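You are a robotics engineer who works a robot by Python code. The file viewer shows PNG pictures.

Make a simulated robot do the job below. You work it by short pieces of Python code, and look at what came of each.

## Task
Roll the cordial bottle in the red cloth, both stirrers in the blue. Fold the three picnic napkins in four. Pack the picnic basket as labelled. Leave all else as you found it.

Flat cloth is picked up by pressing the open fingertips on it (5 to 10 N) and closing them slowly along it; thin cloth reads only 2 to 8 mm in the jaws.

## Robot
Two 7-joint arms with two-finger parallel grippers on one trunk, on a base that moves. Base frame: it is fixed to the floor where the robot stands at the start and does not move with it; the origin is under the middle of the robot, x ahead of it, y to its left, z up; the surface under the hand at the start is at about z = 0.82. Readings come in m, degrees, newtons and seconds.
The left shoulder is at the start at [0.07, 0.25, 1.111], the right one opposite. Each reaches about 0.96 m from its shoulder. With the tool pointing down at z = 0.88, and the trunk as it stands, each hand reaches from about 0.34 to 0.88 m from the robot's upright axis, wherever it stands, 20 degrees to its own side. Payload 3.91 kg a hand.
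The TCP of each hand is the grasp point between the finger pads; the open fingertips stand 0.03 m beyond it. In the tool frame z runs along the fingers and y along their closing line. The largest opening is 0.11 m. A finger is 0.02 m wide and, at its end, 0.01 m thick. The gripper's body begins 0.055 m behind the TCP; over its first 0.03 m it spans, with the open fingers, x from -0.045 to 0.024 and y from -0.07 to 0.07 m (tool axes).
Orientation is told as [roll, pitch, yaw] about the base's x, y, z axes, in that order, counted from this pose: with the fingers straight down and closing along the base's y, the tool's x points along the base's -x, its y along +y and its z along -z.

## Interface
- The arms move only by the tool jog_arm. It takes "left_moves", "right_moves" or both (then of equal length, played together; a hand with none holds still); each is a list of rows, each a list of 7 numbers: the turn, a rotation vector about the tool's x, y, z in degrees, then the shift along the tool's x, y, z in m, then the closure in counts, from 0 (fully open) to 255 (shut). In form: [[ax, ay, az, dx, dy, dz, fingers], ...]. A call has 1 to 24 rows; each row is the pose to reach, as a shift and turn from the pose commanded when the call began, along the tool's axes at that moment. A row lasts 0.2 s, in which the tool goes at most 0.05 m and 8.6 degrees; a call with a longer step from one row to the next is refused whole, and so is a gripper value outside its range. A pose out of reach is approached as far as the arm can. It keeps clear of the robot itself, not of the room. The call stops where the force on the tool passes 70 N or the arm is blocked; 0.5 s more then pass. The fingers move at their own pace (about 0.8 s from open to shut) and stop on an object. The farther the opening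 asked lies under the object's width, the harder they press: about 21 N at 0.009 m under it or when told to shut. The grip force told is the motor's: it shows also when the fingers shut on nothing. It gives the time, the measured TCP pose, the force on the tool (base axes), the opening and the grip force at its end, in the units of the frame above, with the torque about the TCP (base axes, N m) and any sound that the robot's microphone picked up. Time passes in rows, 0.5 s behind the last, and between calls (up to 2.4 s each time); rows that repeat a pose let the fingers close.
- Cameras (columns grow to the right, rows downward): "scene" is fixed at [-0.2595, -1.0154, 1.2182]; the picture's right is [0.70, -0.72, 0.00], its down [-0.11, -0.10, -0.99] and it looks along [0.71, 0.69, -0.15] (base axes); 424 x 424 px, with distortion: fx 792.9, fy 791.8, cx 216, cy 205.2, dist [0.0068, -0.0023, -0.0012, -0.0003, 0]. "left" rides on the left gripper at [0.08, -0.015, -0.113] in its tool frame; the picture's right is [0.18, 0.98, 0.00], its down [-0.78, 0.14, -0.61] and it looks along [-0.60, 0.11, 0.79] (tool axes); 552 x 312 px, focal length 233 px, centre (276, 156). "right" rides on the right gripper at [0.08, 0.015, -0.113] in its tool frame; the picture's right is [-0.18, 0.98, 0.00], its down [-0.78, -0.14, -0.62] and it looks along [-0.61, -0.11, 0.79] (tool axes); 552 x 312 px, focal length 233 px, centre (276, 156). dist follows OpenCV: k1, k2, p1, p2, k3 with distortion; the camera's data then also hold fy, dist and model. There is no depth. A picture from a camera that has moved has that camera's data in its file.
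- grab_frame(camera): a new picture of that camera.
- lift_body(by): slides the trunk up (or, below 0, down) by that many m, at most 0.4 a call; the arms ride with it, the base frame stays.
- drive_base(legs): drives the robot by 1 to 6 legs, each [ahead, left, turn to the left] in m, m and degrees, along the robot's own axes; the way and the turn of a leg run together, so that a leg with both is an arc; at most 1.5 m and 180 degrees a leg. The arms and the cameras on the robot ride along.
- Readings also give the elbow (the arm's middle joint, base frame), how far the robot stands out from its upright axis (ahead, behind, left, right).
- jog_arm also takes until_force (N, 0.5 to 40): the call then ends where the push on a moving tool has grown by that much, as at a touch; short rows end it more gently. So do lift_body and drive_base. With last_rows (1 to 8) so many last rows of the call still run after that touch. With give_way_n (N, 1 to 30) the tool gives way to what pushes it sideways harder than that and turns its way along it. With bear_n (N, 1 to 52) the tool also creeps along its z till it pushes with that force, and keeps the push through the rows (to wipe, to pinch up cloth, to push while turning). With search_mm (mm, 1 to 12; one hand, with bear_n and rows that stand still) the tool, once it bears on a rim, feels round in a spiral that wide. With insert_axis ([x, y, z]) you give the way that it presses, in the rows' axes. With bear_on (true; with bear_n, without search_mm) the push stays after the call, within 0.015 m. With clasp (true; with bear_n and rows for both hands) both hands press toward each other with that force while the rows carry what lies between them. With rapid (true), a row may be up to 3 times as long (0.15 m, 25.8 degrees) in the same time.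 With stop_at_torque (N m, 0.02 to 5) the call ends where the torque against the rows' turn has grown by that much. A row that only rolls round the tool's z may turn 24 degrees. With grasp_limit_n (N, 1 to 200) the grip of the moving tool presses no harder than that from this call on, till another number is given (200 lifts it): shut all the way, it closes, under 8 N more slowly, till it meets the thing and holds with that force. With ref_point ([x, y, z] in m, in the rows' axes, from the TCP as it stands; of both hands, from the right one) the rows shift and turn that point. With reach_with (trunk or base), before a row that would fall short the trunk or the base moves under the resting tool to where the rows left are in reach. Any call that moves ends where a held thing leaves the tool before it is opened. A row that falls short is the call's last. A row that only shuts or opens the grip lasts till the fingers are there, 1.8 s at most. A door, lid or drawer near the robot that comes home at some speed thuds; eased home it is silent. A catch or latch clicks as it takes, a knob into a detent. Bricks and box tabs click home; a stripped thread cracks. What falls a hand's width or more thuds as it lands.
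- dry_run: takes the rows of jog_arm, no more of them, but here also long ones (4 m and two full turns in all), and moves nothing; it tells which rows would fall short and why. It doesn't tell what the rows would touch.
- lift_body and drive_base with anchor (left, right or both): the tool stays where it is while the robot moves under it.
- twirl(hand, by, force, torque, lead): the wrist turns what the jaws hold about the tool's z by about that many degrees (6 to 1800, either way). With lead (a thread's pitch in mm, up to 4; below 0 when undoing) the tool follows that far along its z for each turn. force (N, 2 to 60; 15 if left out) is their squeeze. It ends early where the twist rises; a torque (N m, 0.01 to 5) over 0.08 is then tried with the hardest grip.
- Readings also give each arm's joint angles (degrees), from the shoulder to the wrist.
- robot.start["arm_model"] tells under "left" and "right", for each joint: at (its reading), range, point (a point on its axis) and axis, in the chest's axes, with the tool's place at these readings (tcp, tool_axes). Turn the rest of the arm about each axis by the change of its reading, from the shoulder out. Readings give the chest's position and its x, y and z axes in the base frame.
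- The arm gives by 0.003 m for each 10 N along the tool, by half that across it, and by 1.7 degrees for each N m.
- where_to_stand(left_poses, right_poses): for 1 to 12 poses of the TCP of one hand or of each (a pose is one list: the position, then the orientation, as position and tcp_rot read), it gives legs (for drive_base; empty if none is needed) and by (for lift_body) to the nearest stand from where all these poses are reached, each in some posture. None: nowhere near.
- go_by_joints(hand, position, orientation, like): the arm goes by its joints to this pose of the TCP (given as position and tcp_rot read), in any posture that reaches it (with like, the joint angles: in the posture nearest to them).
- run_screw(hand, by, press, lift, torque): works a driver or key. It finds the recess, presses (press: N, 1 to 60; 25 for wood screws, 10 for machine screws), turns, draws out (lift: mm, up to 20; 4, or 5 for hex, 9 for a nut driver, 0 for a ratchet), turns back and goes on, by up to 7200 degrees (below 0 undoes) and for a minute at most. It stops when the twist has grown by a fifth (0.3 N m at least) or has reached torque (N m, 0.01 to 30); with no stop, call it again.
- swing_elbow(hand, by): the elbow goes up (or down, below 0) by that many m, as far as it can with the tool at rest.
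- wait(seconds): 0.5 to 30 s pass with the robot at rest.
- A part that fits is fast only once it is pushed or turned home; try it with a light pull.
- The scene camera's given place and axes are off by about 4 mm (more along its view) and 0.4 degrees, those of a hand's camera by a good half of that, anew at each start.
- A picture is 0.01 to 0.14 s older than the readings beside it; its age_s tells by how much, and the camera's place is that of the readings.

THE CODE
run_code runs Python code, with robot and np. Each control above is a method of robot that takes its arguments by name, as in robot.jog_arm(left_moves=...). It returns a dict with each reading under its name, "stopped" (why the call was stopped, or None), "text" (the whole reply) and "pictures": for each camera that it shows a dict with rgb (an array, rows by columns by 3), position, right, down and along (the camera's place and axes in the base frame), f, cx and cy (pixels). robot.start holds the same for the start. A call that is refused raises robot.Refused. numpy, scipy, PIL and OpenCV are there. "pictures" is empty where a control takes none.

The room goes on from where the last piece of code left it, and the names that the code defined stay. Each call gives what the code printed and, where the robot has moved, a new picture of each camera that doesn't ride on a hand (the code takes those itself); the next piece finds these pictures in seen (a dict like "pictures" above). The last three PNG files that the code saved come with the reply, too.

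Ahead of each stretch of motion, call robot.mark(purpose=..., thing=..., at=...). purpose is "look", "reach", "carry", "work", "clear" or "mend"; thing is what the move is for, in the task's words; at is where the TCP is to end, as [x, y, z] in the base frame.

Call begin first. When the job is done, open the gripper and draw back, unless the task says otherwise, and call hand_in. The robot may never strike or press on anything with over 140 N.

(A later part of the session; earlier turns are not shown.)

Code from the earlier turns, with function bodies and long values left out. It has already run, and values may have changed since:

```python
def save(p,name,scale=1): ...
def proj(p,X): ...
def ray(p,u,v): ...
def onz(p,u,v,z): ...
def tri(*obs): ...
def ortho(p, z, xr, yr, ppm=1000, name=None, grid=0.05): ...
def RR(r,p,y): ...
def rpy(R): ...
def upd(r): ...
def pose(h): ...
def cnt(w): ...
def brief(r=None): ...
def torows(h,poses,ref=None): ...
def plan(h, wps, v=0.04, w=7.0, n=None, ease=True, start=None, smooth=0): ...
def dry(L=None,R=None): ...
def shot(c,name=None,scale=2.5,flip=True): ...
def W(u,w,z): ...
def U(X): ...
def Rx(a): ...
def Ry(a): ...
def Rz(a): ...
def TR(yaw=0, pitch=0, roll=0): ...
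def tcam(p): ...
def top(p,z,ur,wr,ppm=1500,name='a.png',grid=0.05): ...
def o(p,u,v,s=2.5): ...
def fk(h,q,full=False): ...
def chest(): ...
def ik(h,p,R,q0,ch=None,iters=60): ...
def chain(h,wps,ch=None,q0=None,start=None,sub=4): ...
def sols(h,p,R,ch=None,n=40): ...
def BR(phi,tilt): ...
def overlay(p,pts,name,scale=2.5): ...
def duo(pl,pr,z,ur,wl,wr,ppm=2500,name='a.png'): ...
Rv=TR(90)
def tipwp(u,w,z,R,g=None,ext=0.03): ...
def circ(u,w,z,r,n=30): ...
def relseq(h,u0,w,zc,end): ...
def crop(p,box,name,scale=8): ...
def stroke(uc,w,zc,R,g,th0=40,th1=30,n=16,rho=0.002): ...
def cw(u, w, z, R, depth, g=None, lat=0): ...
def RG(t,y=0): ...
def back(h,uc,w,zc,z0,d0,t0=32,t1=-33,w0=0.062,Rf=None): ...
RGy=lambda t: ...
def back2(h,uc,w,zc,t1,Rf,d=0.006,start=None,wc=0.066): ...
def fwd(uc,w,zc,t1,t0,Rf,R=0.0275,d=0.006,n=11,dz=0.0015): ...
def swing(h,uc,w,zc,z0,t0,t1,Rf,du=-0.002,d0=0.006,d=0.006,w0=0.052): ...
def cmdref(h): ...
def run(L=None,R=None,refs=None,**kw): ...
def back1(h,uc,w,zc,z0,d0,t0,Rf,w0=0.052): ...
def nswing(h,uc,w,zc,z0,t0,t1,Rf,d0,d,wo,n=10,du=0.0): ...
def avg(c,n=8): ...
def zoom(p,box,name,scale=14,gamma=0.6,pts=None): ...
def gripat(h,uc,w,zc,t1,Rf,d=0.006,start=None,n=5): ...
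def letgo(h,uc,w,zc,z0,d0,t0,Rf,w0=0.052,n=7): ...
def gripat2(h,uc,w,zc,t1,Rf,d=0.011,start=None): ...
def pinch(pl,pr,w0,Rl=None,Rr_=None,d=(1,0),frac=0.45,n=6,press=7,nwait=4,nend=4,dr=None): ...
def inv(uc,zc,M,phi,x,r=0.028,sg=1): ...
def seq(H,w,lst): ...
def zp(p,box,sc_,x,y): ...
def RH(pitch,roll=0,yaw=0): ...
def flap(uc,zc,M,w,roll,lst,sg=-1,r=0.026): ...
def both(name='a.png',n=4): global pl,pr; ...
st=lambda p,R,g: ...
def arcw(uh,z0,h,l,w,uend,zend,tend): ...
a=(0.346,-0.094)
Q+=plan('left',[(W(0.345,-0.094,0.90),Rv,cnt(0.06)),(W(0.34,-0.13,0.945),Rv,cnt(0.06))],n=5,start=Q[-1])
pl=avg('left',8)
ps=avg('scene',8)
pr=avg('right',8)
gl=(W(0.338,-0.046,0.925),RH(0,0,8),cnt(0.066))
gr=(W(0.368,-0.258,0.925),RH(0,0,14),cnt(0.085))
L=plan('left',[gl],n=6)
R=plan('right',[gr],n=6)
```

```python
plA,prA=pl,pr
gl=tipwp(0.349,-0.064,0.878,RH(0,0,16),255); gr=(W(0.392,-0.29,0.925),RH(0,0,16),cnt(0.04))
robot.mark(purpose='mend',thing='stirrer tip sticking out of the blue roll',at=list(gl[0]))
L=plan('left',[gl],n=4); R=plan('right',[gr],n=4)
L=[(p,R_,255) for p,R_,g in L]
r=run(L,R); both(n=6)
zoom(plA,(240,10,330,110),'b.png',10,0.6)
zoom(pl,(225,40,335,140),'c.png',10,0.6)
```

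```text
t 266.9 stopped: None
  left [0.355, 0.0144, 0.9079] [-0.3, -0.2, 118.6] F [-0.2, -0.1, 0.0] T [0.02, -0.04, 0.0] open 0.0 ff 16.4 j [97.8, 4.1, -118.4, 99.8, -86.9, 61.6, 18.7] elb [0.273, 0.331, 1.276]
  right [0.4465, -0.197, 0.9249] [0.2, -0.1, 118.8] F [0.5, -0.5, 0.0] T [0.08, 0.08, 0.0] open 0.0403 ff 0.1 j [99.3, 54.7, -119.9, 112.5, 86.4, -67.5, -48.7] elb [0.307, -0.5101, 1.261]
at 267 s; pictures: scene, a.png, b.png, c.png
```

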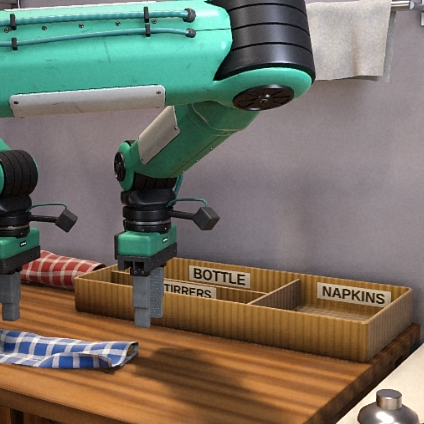

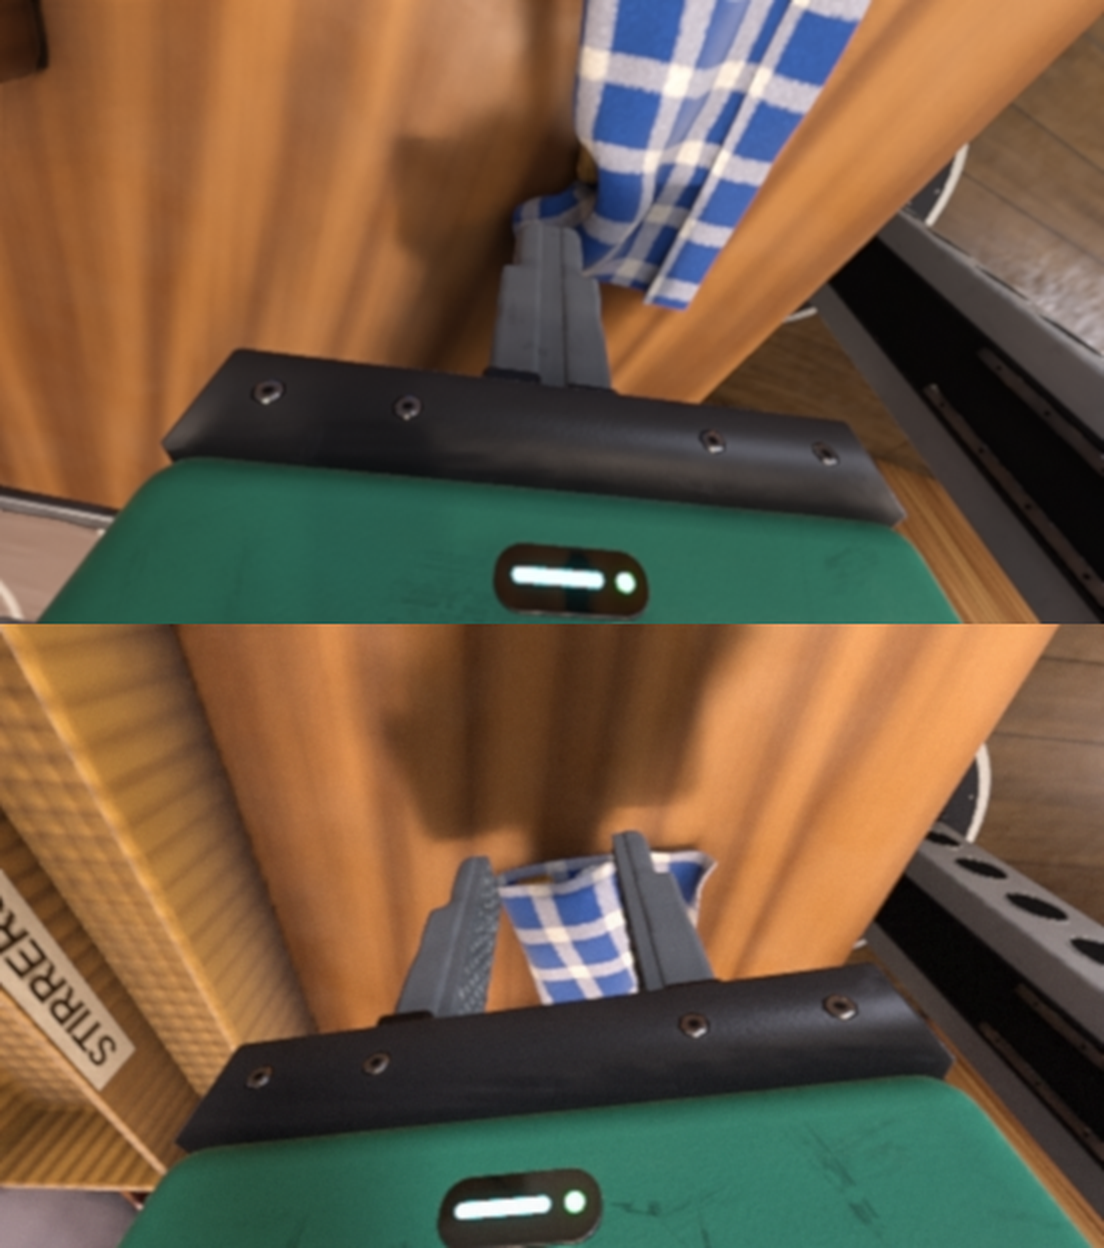

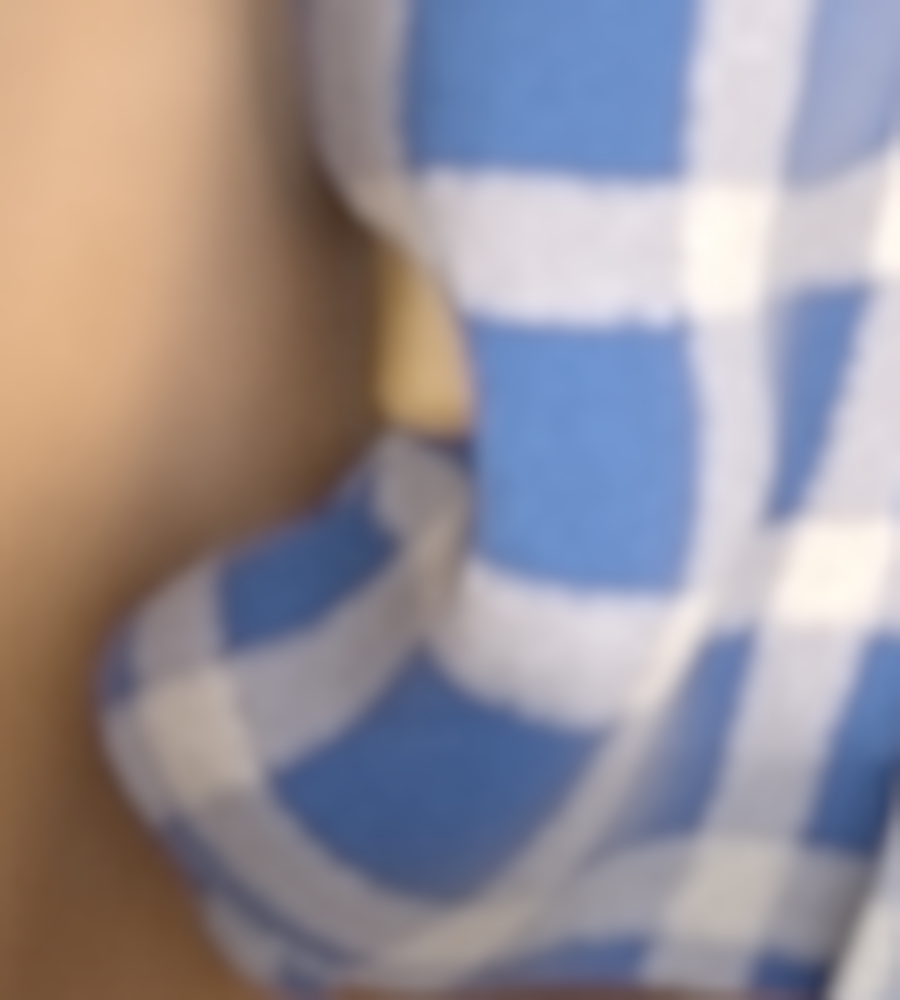

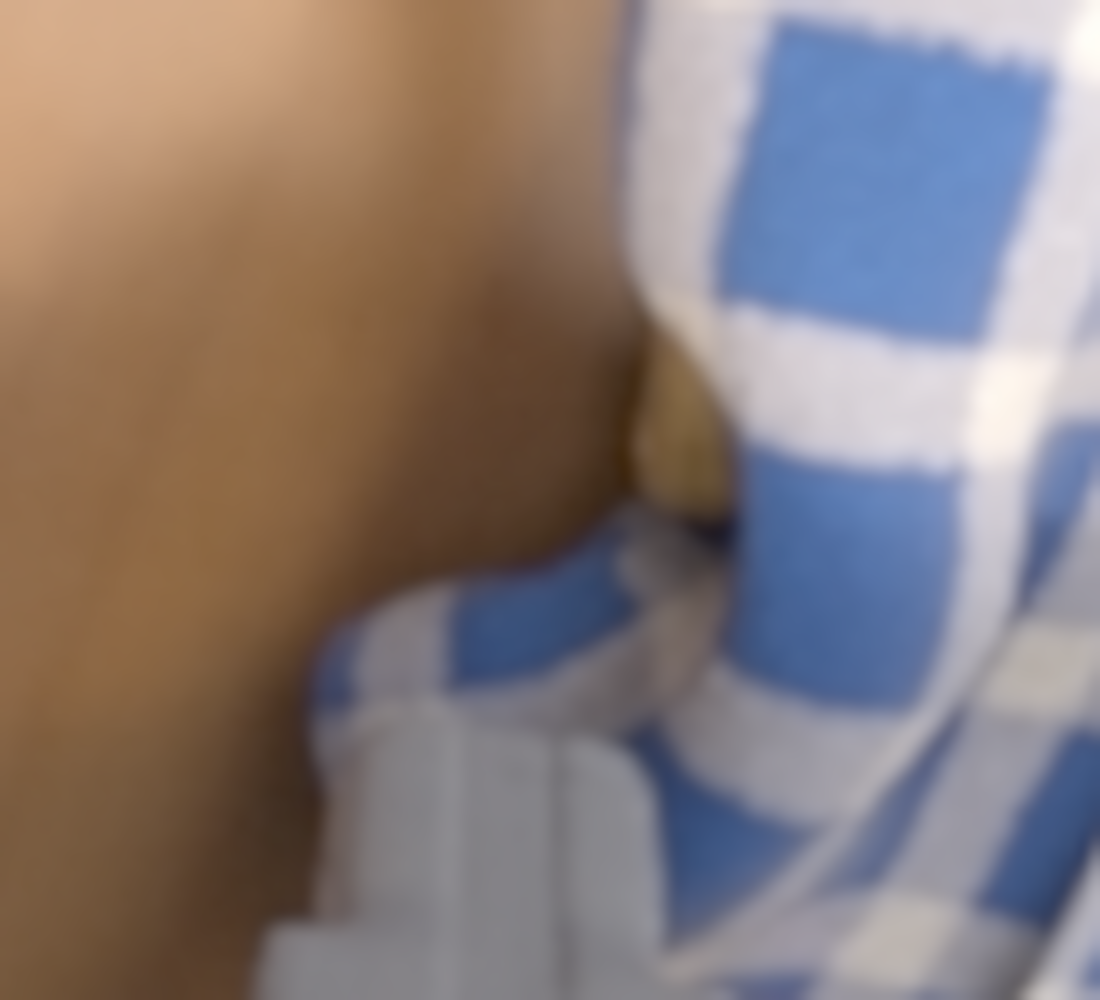

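```python
bA=(240,10,330,110); bB=(225,40,335,140)
for nm,a,b in [('tip top front',(385,415),(640,495)),('tip end mid',(430,432),(695,520)),('hump',(465,565),(720,660)),('knob',(220,570),(455,590)),('hump2',(470,318),(745,440))]:
    X,e=tri(zp(plA,bA,10,*a),zp(pl,bB,10,*b)); print(nm,U(X),np.round(e,4))
zoom(prA,(200,60,360,190),'a.png',7,0.7); zoom(pr,(230,95,380,200),'b.png',7,0.7)
```

```text
tip top front [ 0.3483 -0.0829  0.8554] [0.0002 0.0002]
tip end mid [ 0.345  -0.084   0.8593] [0.0001 0.0001]
hump [ 0.3404 -0.0783  0.8673] [0.0003 0.0003]
knob [ 0.3562 -0.0662  0.8468] [0.0002 0.0002]
hump2 [ 0.3455 -0.0925  0.8637] [0.0003 0.0003]
at 267 s; pictures: a.png, b.png
```

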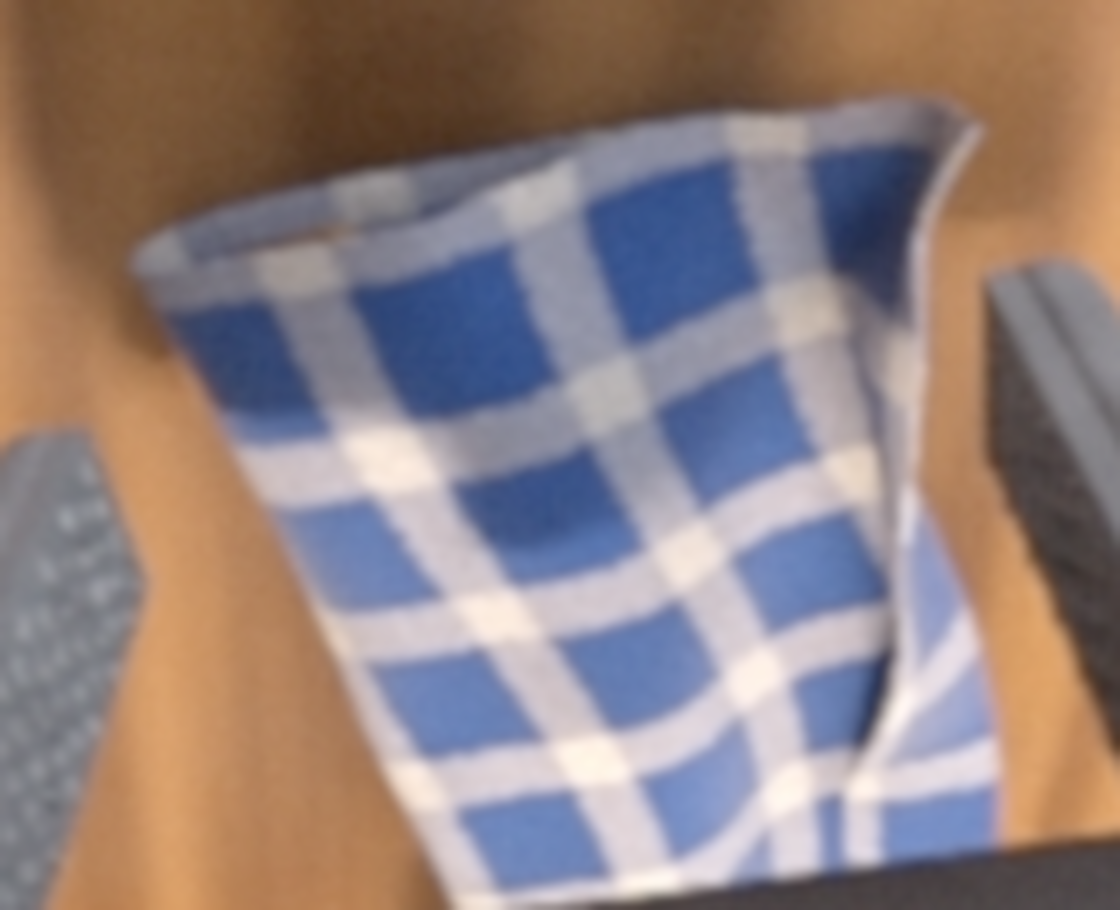

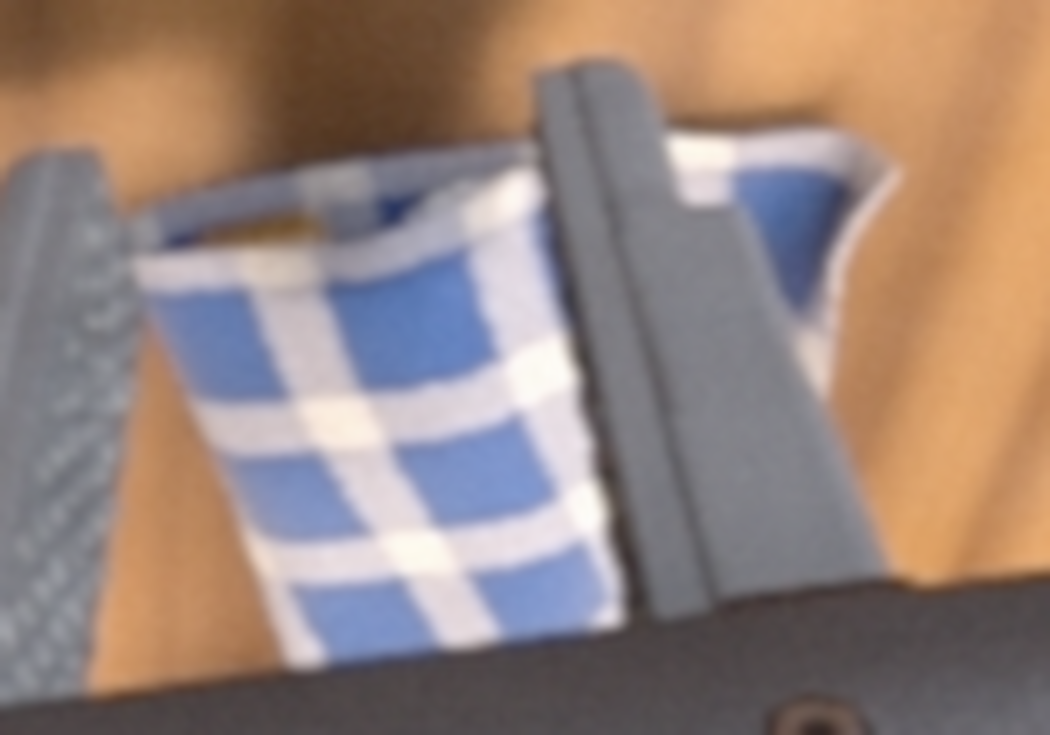

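```python
R16=RH(0,0,16); ax=np.array([0.29,-0.957])
p0=np.array([0.3505,-0.065]); p1=p0+0.034*ax
robot.mark(purpose='mend',thing='stirrer tip sticking out of the blue roll',at=list(W(*p1,0.879)))
L=plan('left',[tipwp(*p0,0.8495,R16,255)],n=3); L+=plan('left',[tipwp(*p1,0.8495,R16,255)],n=5,start=L[-1])
r=run(L,None); both(n=6)
zoom(pl,(225,50,345,160),'b.png',9,0.6); zoom(pr,(230,95,380,200),'c.png',7,0.7)
```

```text
t 268.7 stopped: None
  left [0.373, -0.0163, 0.8797] [0.2, 0.2, 118.6] F [0.0, 0.0, -0.3] T [0.0, 0.0, -0.01] open 0.0 ff 16.7 j [93.6, -0.4, -118.3, 92.2, -87.1, 61.3, 16.7] elb [0.2819, 0.3009, 1.2471]
  right [0.4465, -0.1969, 0.9249] [0.2, 0.0, 118.8] F [0.6, -0.5, 0.0] T [0.07, 0.09, 0.0] open 0.0403 ff 0.0 j [99.3, 54.6, -119.9, 112.6, 86.3, -67.5, -48.6] elb [0.308, -0.5101, 1.261]
at 269 s; pictures: scene, a.png, b.png, c.png
```

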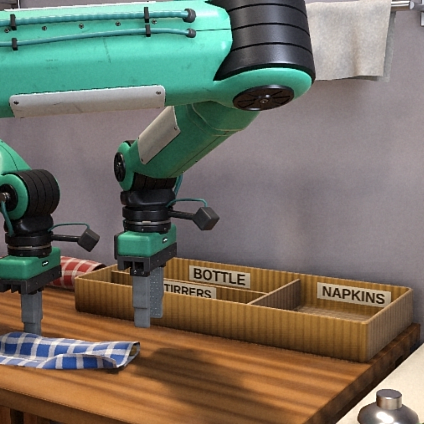

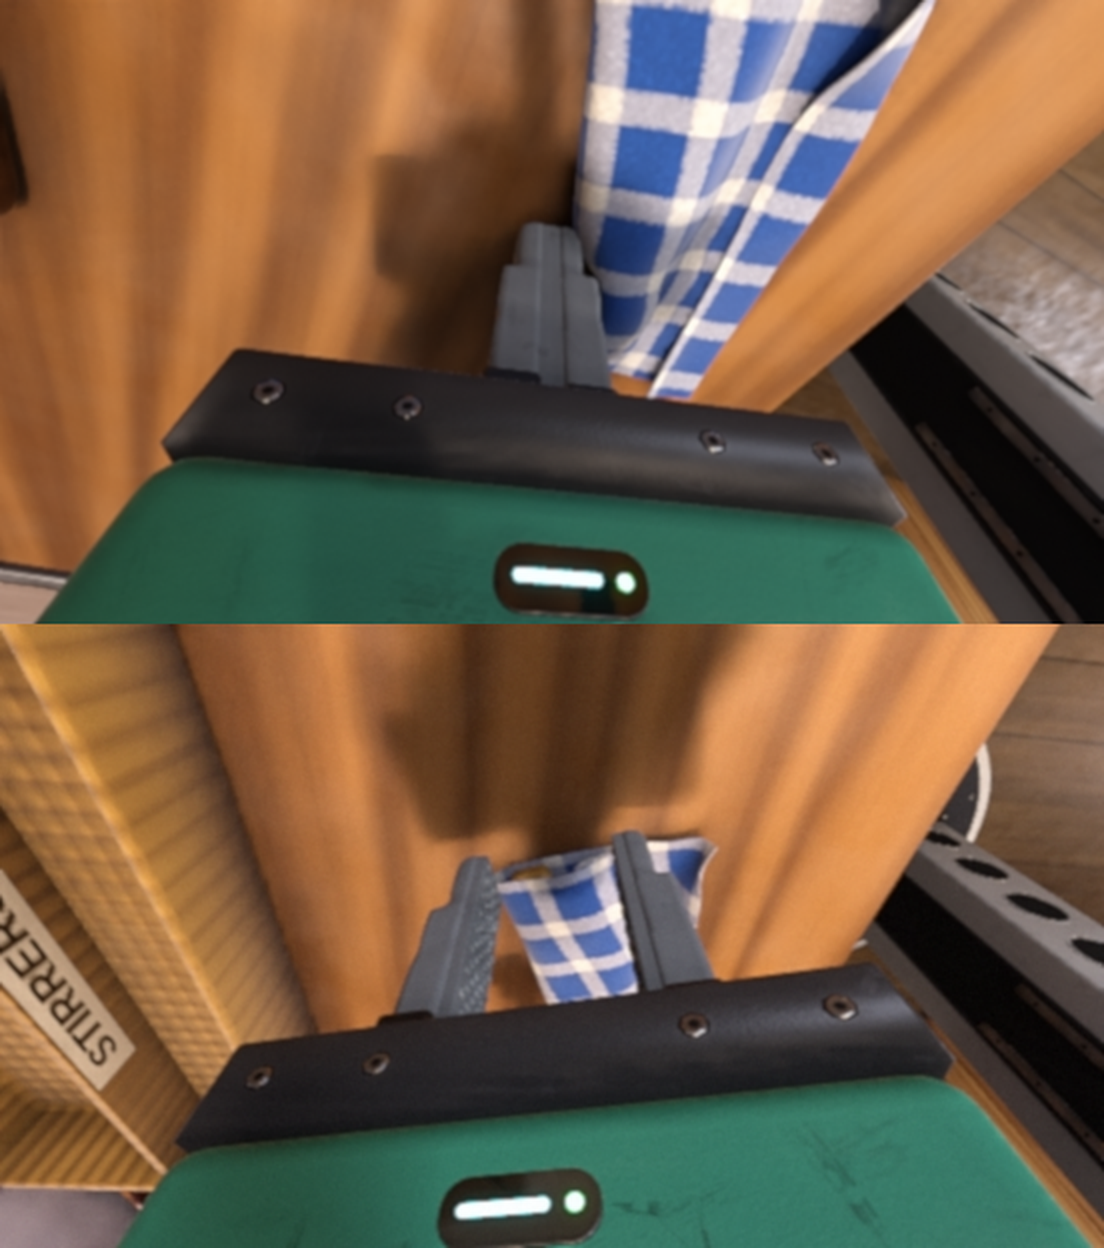

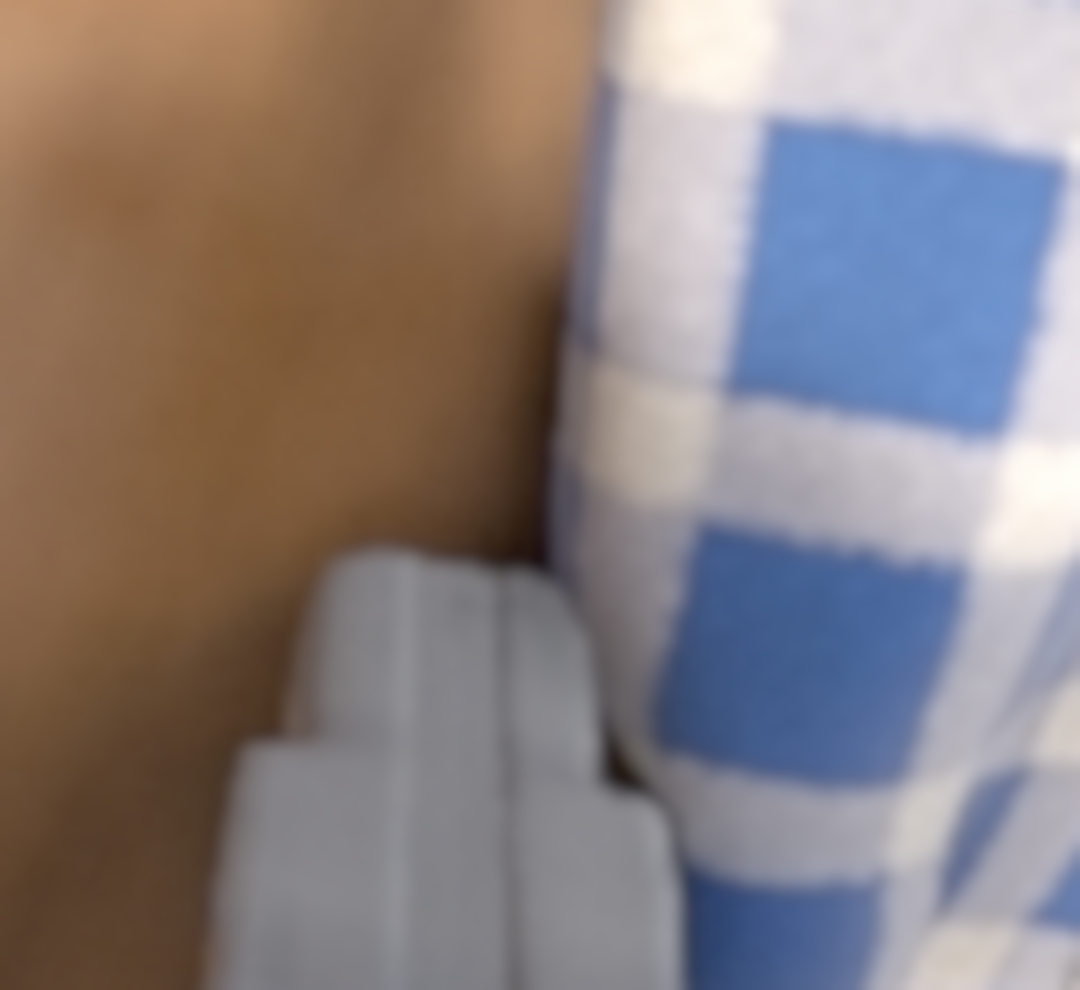

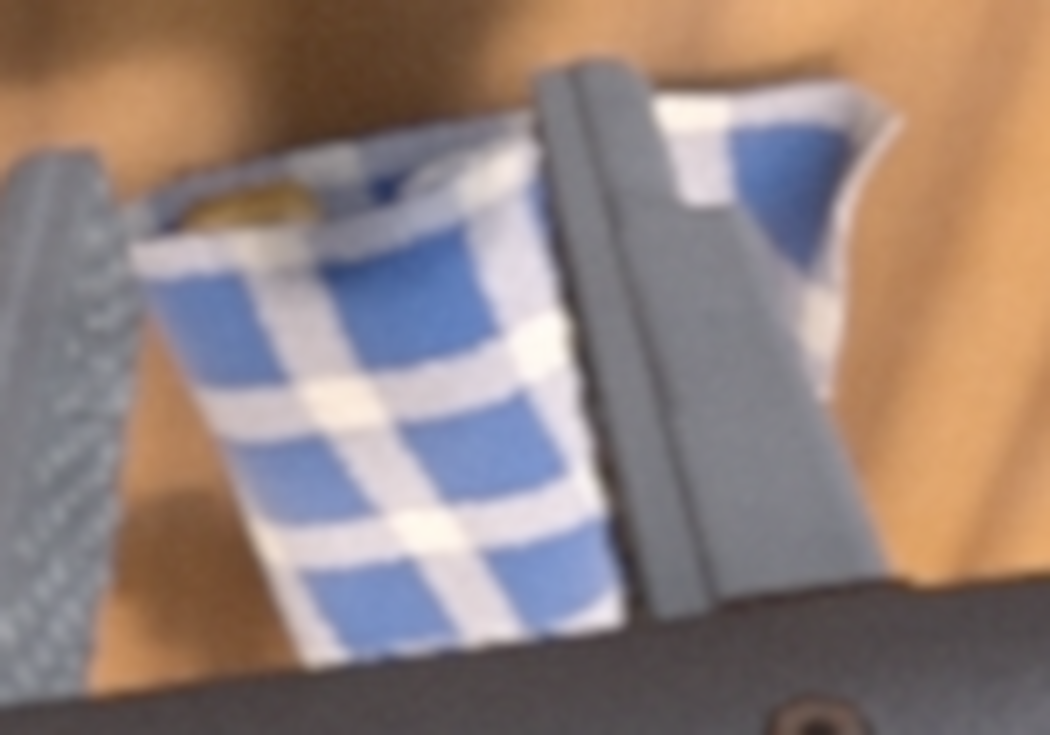

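```python
n16=np.array([0.961,0.276])
# front finger's inner face is to stand just before the near stirrer
F=np.array([0.333,-0.066]); c=F-0.04*n16
robot.mark(purpose='mend',thing='stirrer tip sticking out of the blue roll',at=list(W(*c,0.905)))
L=plan('left',[tipwp(0.361,-0.09,0.876,R16,255),tipwp(*c,0.880,R16,cnt(0.08))],n=5)
r=run(L,None); both(n=6)
zoom(pl,(170,30,330,160),'b.png',7,0.6)
top(pl,0.856,(0.26,0.40),(-0.14,-0.01),6000,'c.png',0.01)
```

```text
t 270.0 stopped: None
  left [0.3039, -0.0101, 0.9097] [-0.1, 0.2, 118.5] F [0.1, 0.1, -0.1] T [-0.02, 0.01, 0.01] open 0.0802 ff 0.1 j [98.4, 1.7, -118.2, 106.4, -89.9, 60.8, 28.3] elb [0.2761, 0.3151, 1.281]
  right [0.4464, -0.1968, 0.9249] [0.2, 0.0, 118.8] F [0.7, -0.4, -0.1] T [0.06, 0.1, 0.0] open 0.0403 ff 0.0 j [99.2, 54.6, -119.9, 112.5, 86.3, -67.4, -48.6] elb [0.308, -0.51, 1.2621]
at 270 s; pictures: scene, a.png, b.png, c.png
```

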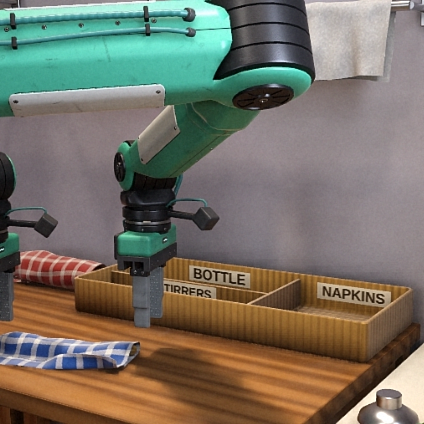

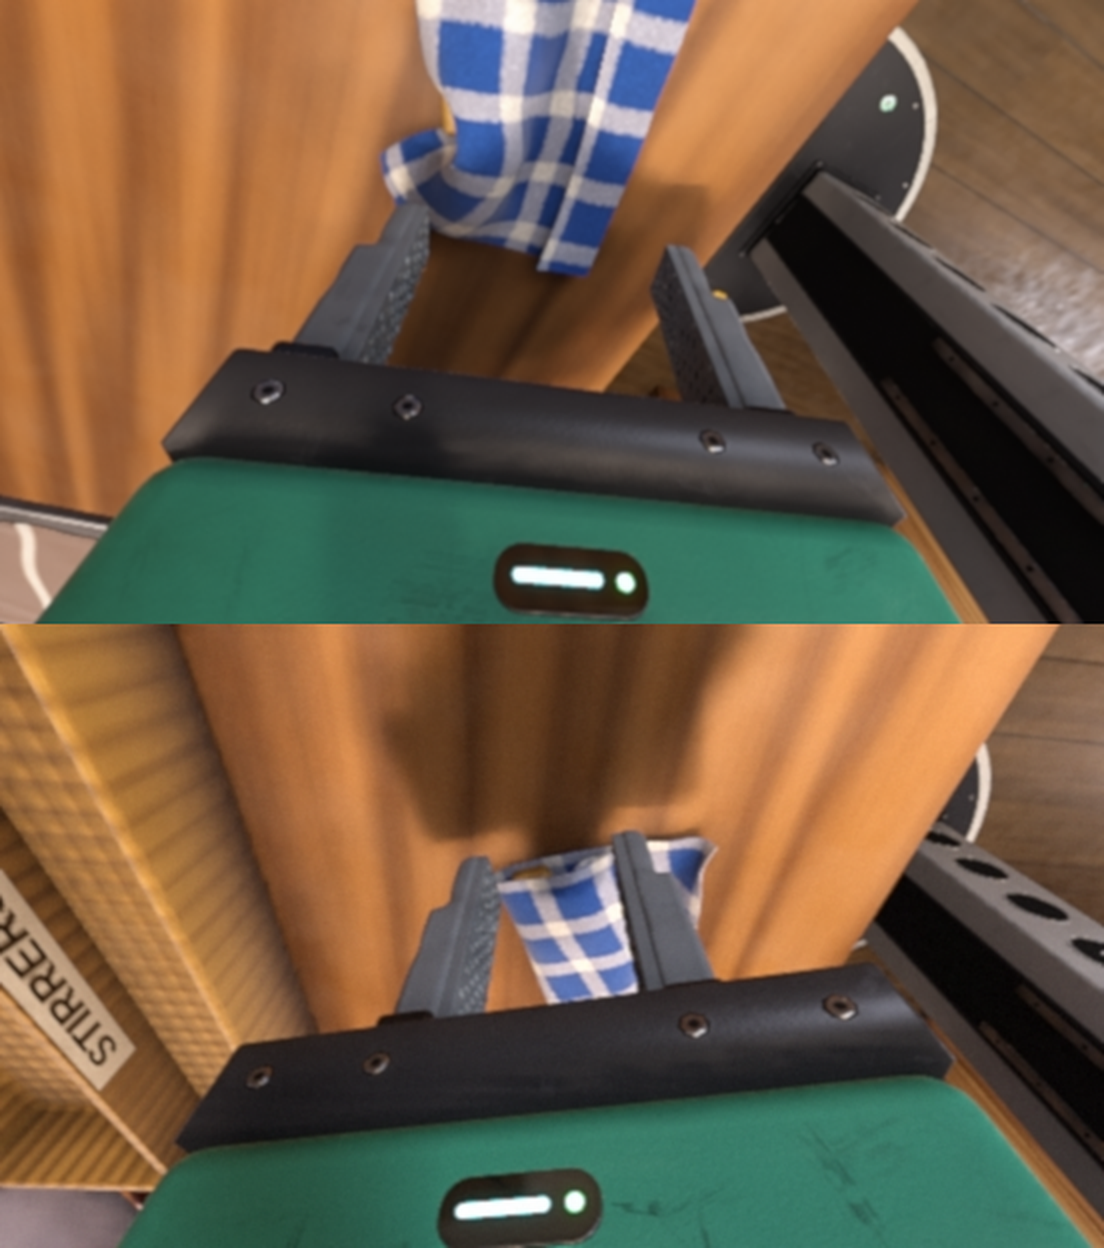

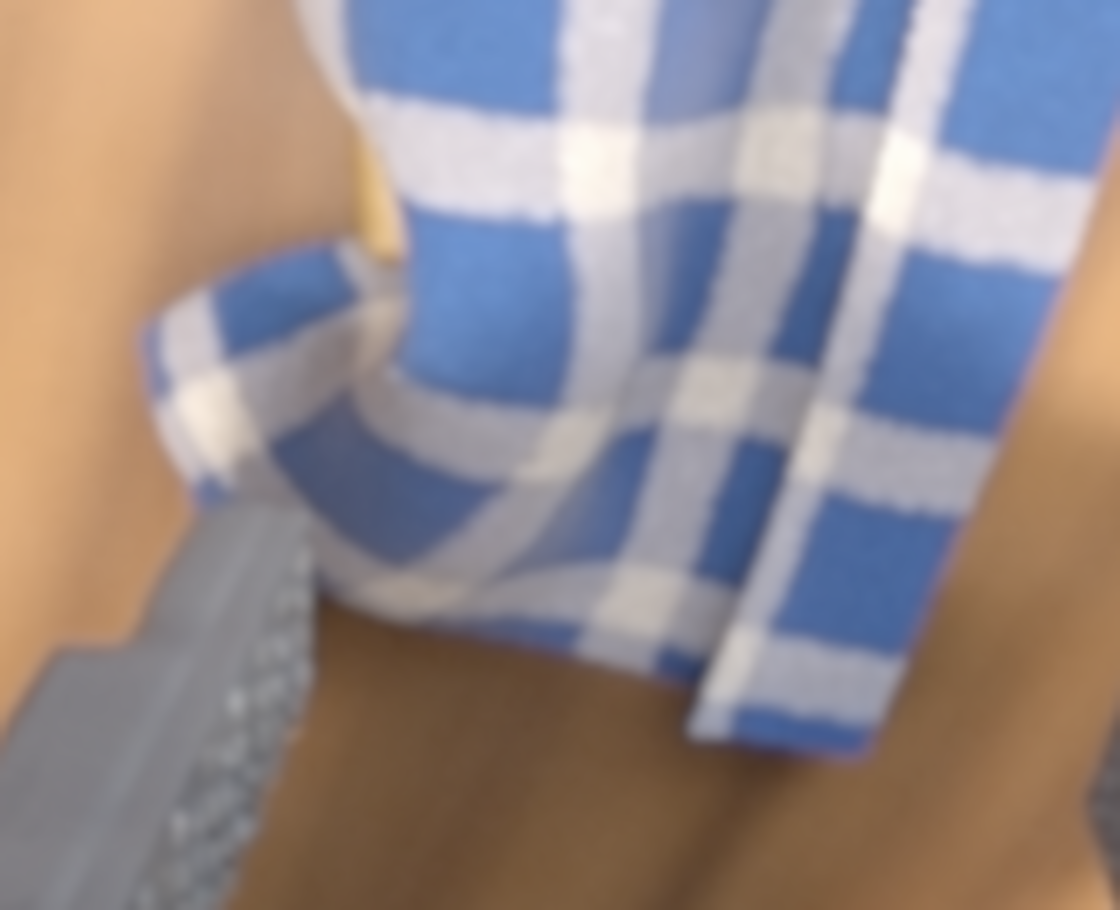

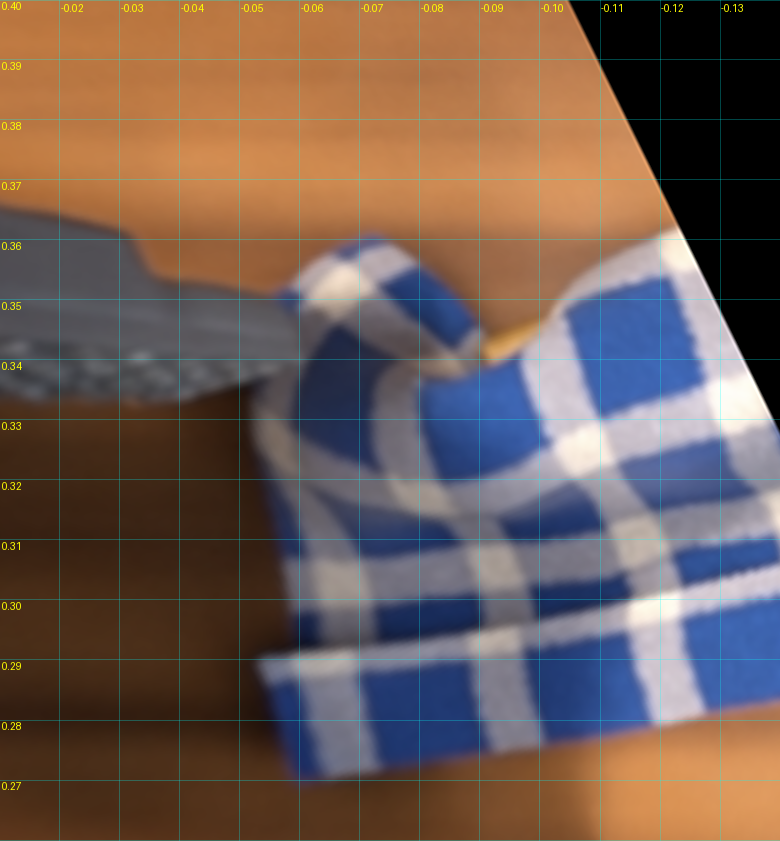

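```python
prB=avg('right',6)
gr=tipwp(0.322,-0.268,0.888,RH(0,5,10),cnt(0.034)); gl=tipwp(0.295,-0.085,0.885,RH(0,-5,10),cnt(0.034))
robot.mark(purpose='mend',thing='blue cloth outer edge',at=list(gr[0]))
L=plan('left',[gl],n=5); R=plan('right',[gr],n=5)
r=run(L,R); both(n=6)
zoom(prB,(300,95,380,185),'b.png',10,0.7); zoom(pr,(220,60,340,200),'c.png',8,0.7)
```

```text
t 271.4 stopped: None
  left [0.3054, -0.0153, 0.9152] [0.3, 4.8, 113.3] F [-0.3, 0.3, -0.5] T [-0.02, -0.05, 0.0] open 0.034 ff 0.2 j [98.1, 3.6, -117.2, 108.0, -92.4, 57.6, 23.9] elb [0.2728, 0.3268, 1.279]
  right [0.3735, -0.1926, 0.918] [-0.3, -4.7, 112.6] F [0.7, -0.3, -0.1] T [0.06, 0.1, 0.01] open 0.0343 ff 0.0 j [96.9, 60.2, -119.5, 124.0, 81.7, -64.6, -35.6] elb [0.2832, -0.538, 1.2478]
at 271 s; pictures: scene, a.png, b.png, c.png
```

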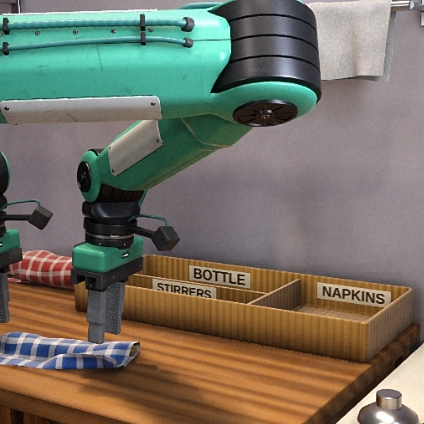

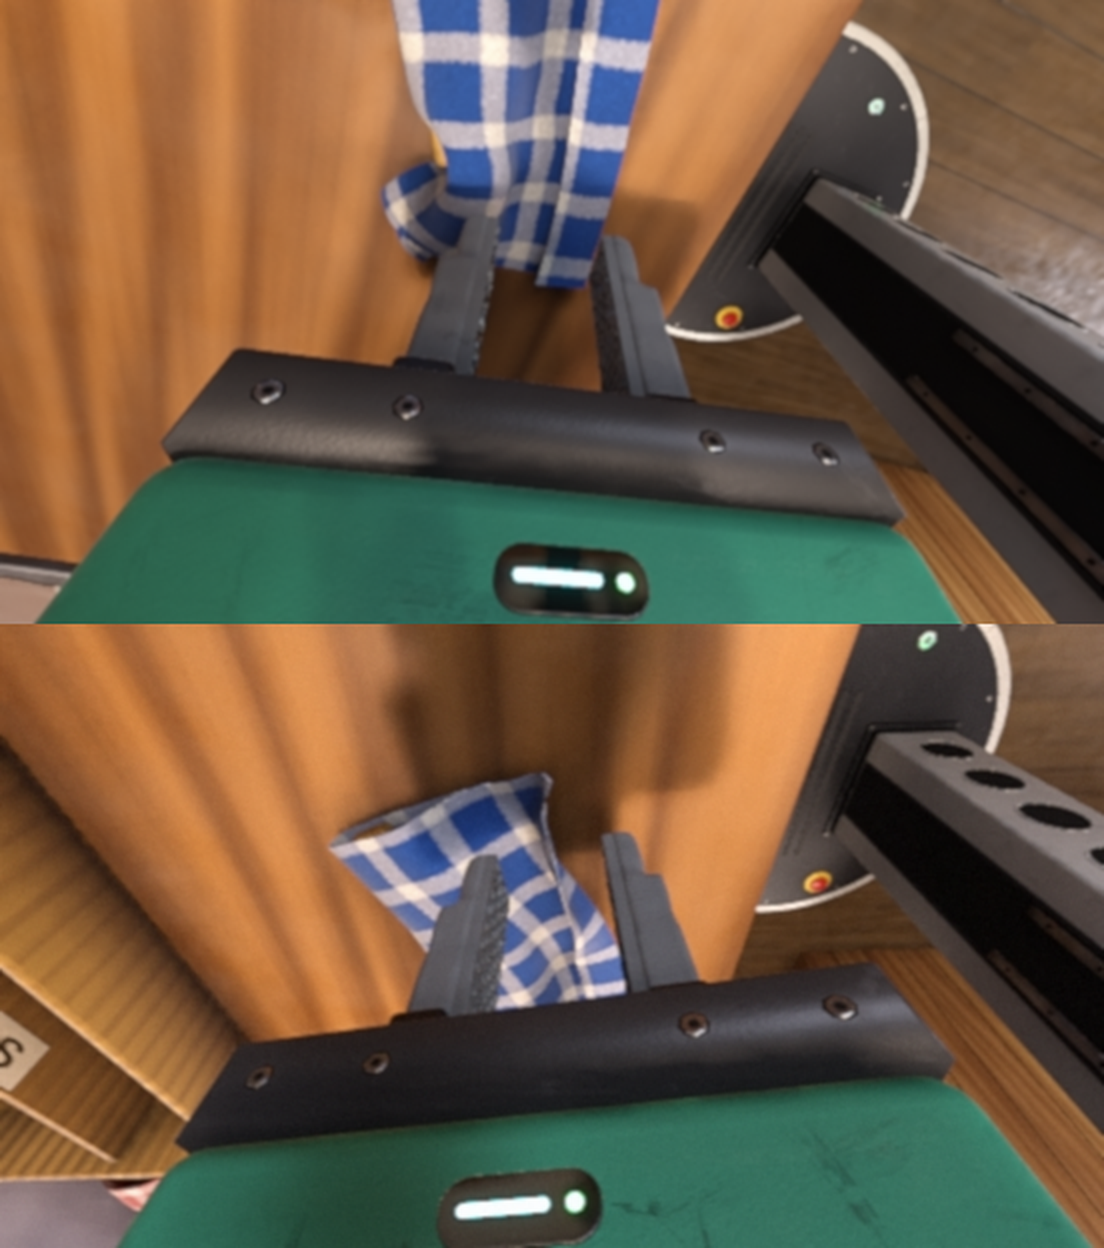

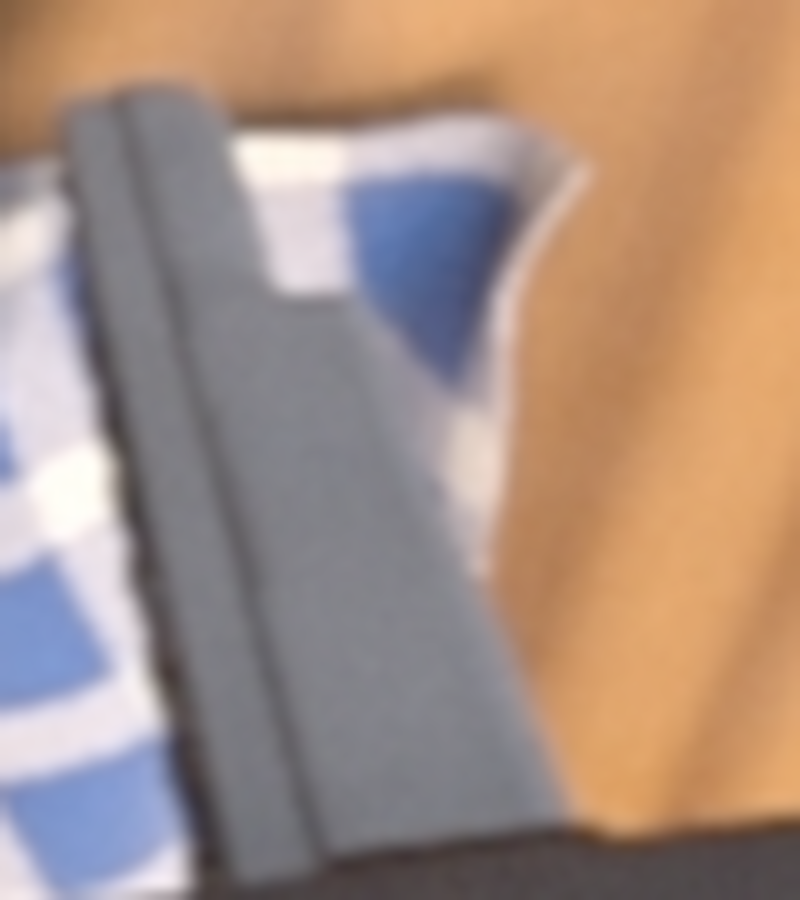

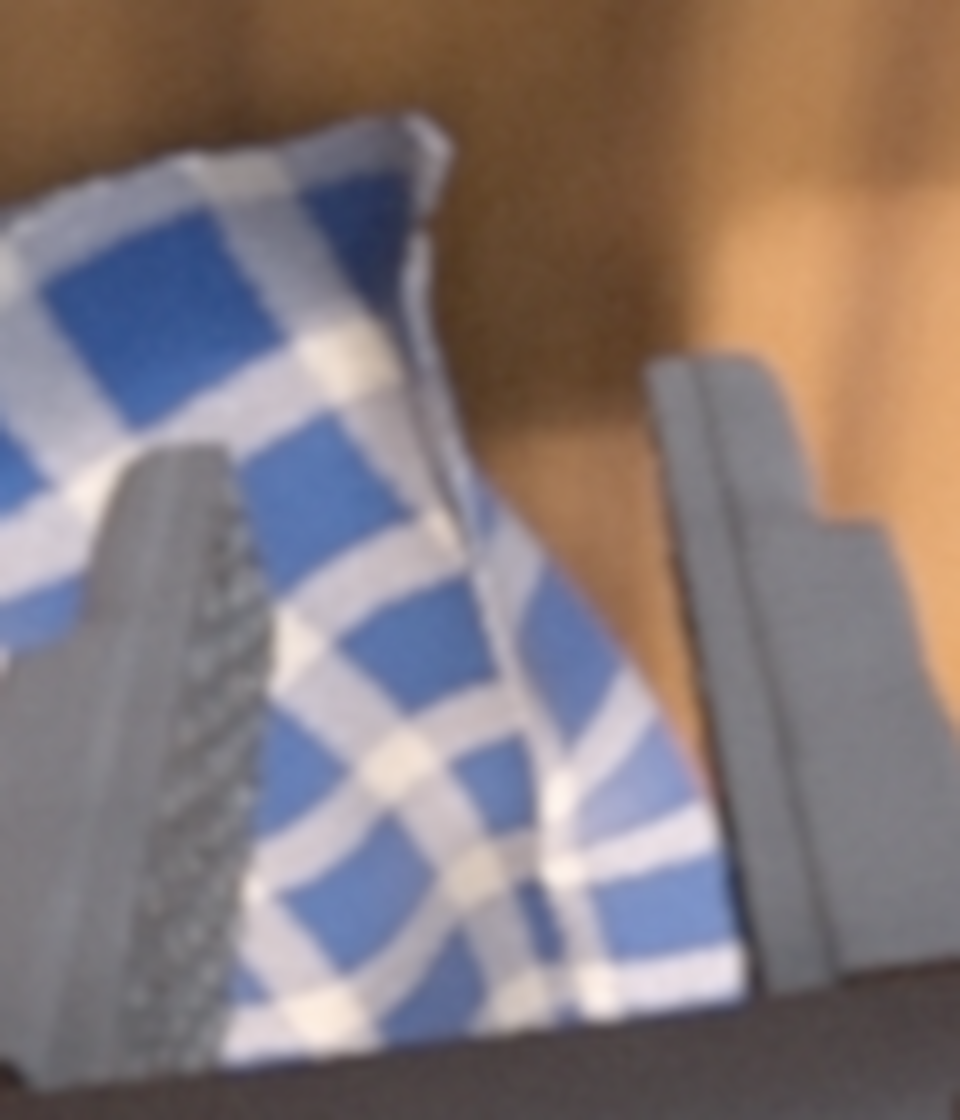

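```python
bA=(300,95,380,185); bB=(220,60,340,200)
for nm,a,b in [('corner',(595,165),(452,152)),('fold end',(490,115),(385,120)),('stripe1 top',(505,450),(440,430))]:
    X,e=tri(zp(prB,bA,10,*a),zp(pr,bB,8,*b)); print(nm,U(X),np.round(e,4))
# edge line: intersect rays of view 1 with the edge seen in view 2
e1=[(595,165),(560,215),(525,275),(512,350),(505,450),(495,540)]
e2=np.array([(452,152),(432,205),(415,270),(420,340),(440,430),(470,520),(500,640),(550,780)],float)
E2=np.array([e2[i]+(e2[i+1]-e2[i])*t for i in range(len(e2)-1) for t in np.linspace(0,1,20)])
for a in e1:
    res=[tri(zp(prB,bA,10,*a),zp(pr,bB,8,*b)) for b in E2]; k=int(np.argmin([x[1][0] for x in res])); print(a,E2[k].round(),U(res[k][0]))
```

```text
corner [ 0.3218 -0.2868  0.8603] [0.0006 0.0006]
fold end [ 0.3281 -0.2858  0.8505] [0.0008 0.0008]
stripe1 top [ 0.3232 -0.2612  0.8659] [0.0008 0.0008]
(595, 165) [452. 152.] [ 0.3218 -0.2868  0.8603]
(560, 215) [438. 188.] [ 0.3231 -0.2824  0.8597]
(525, 275) [420. 249.] [ 0.3248 -0.277   0.861 ]
(512, 350) [418. 318.] [ 0.3251 -0.2714  0.8641]
(505, 450) [436. 411.] [ 0.3236 -0.2625  0.8662]
(495, 540) [462. 496.] [ 0.3211 -0.2519  0.8651]
at 271 s; pictures: none, as the robot has not moved
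```

```python
Rr1=RH(0,5,8)
g1=tipwp(0.3235,-0.268,0.8515,Rr1,cnt(0.026))
robot.mark(purpose='mend',thing='blue cloth outer edge',at=list(g1[0]))
R=plan('right',[g1],n=4)+[(g1[0],Rr1,255)]
r=run(None,R,quiet=True)
R=plan('right',[tipwp(0.318,-0.270,0.875,Rr1,255),tipwp(0.318,-0.274,0.905,Rr1,255)],n=4)
r=run(None,R); both(n=6)
ps=avg('scene',6); zoom(ps,(0,290,160,395),'b.png',8,0.8)
```

```text
t 274.2 stopped: None
  left [0.3054, -0.0152, 0.915] [0.3, 4.8, 113.3] F [-0.1, 0.3, -0.1] T [-0.03, -0.02, 0.0] open 0.034 ff 0.2 j [98.2, 3.6, -117.2, 108.0, -92.3, 57.7, 23.8] elb [0.2728, 0.3268, 1.279]
  right [0.3713, -0.1995, 0.935] [0.0, -5.0, 110.9] F [0.7, -0.2, -0.2] T [0.06, 0.1, 0.0] open 0.0017 ff 20.7 j [99.9, 61.9, -120.1, 125.3, 84.1, -65.8, -35.3] elb [0.274, -0.5468, 1.2569]
at 274 s; pictures: scene, a.png, b.png
```

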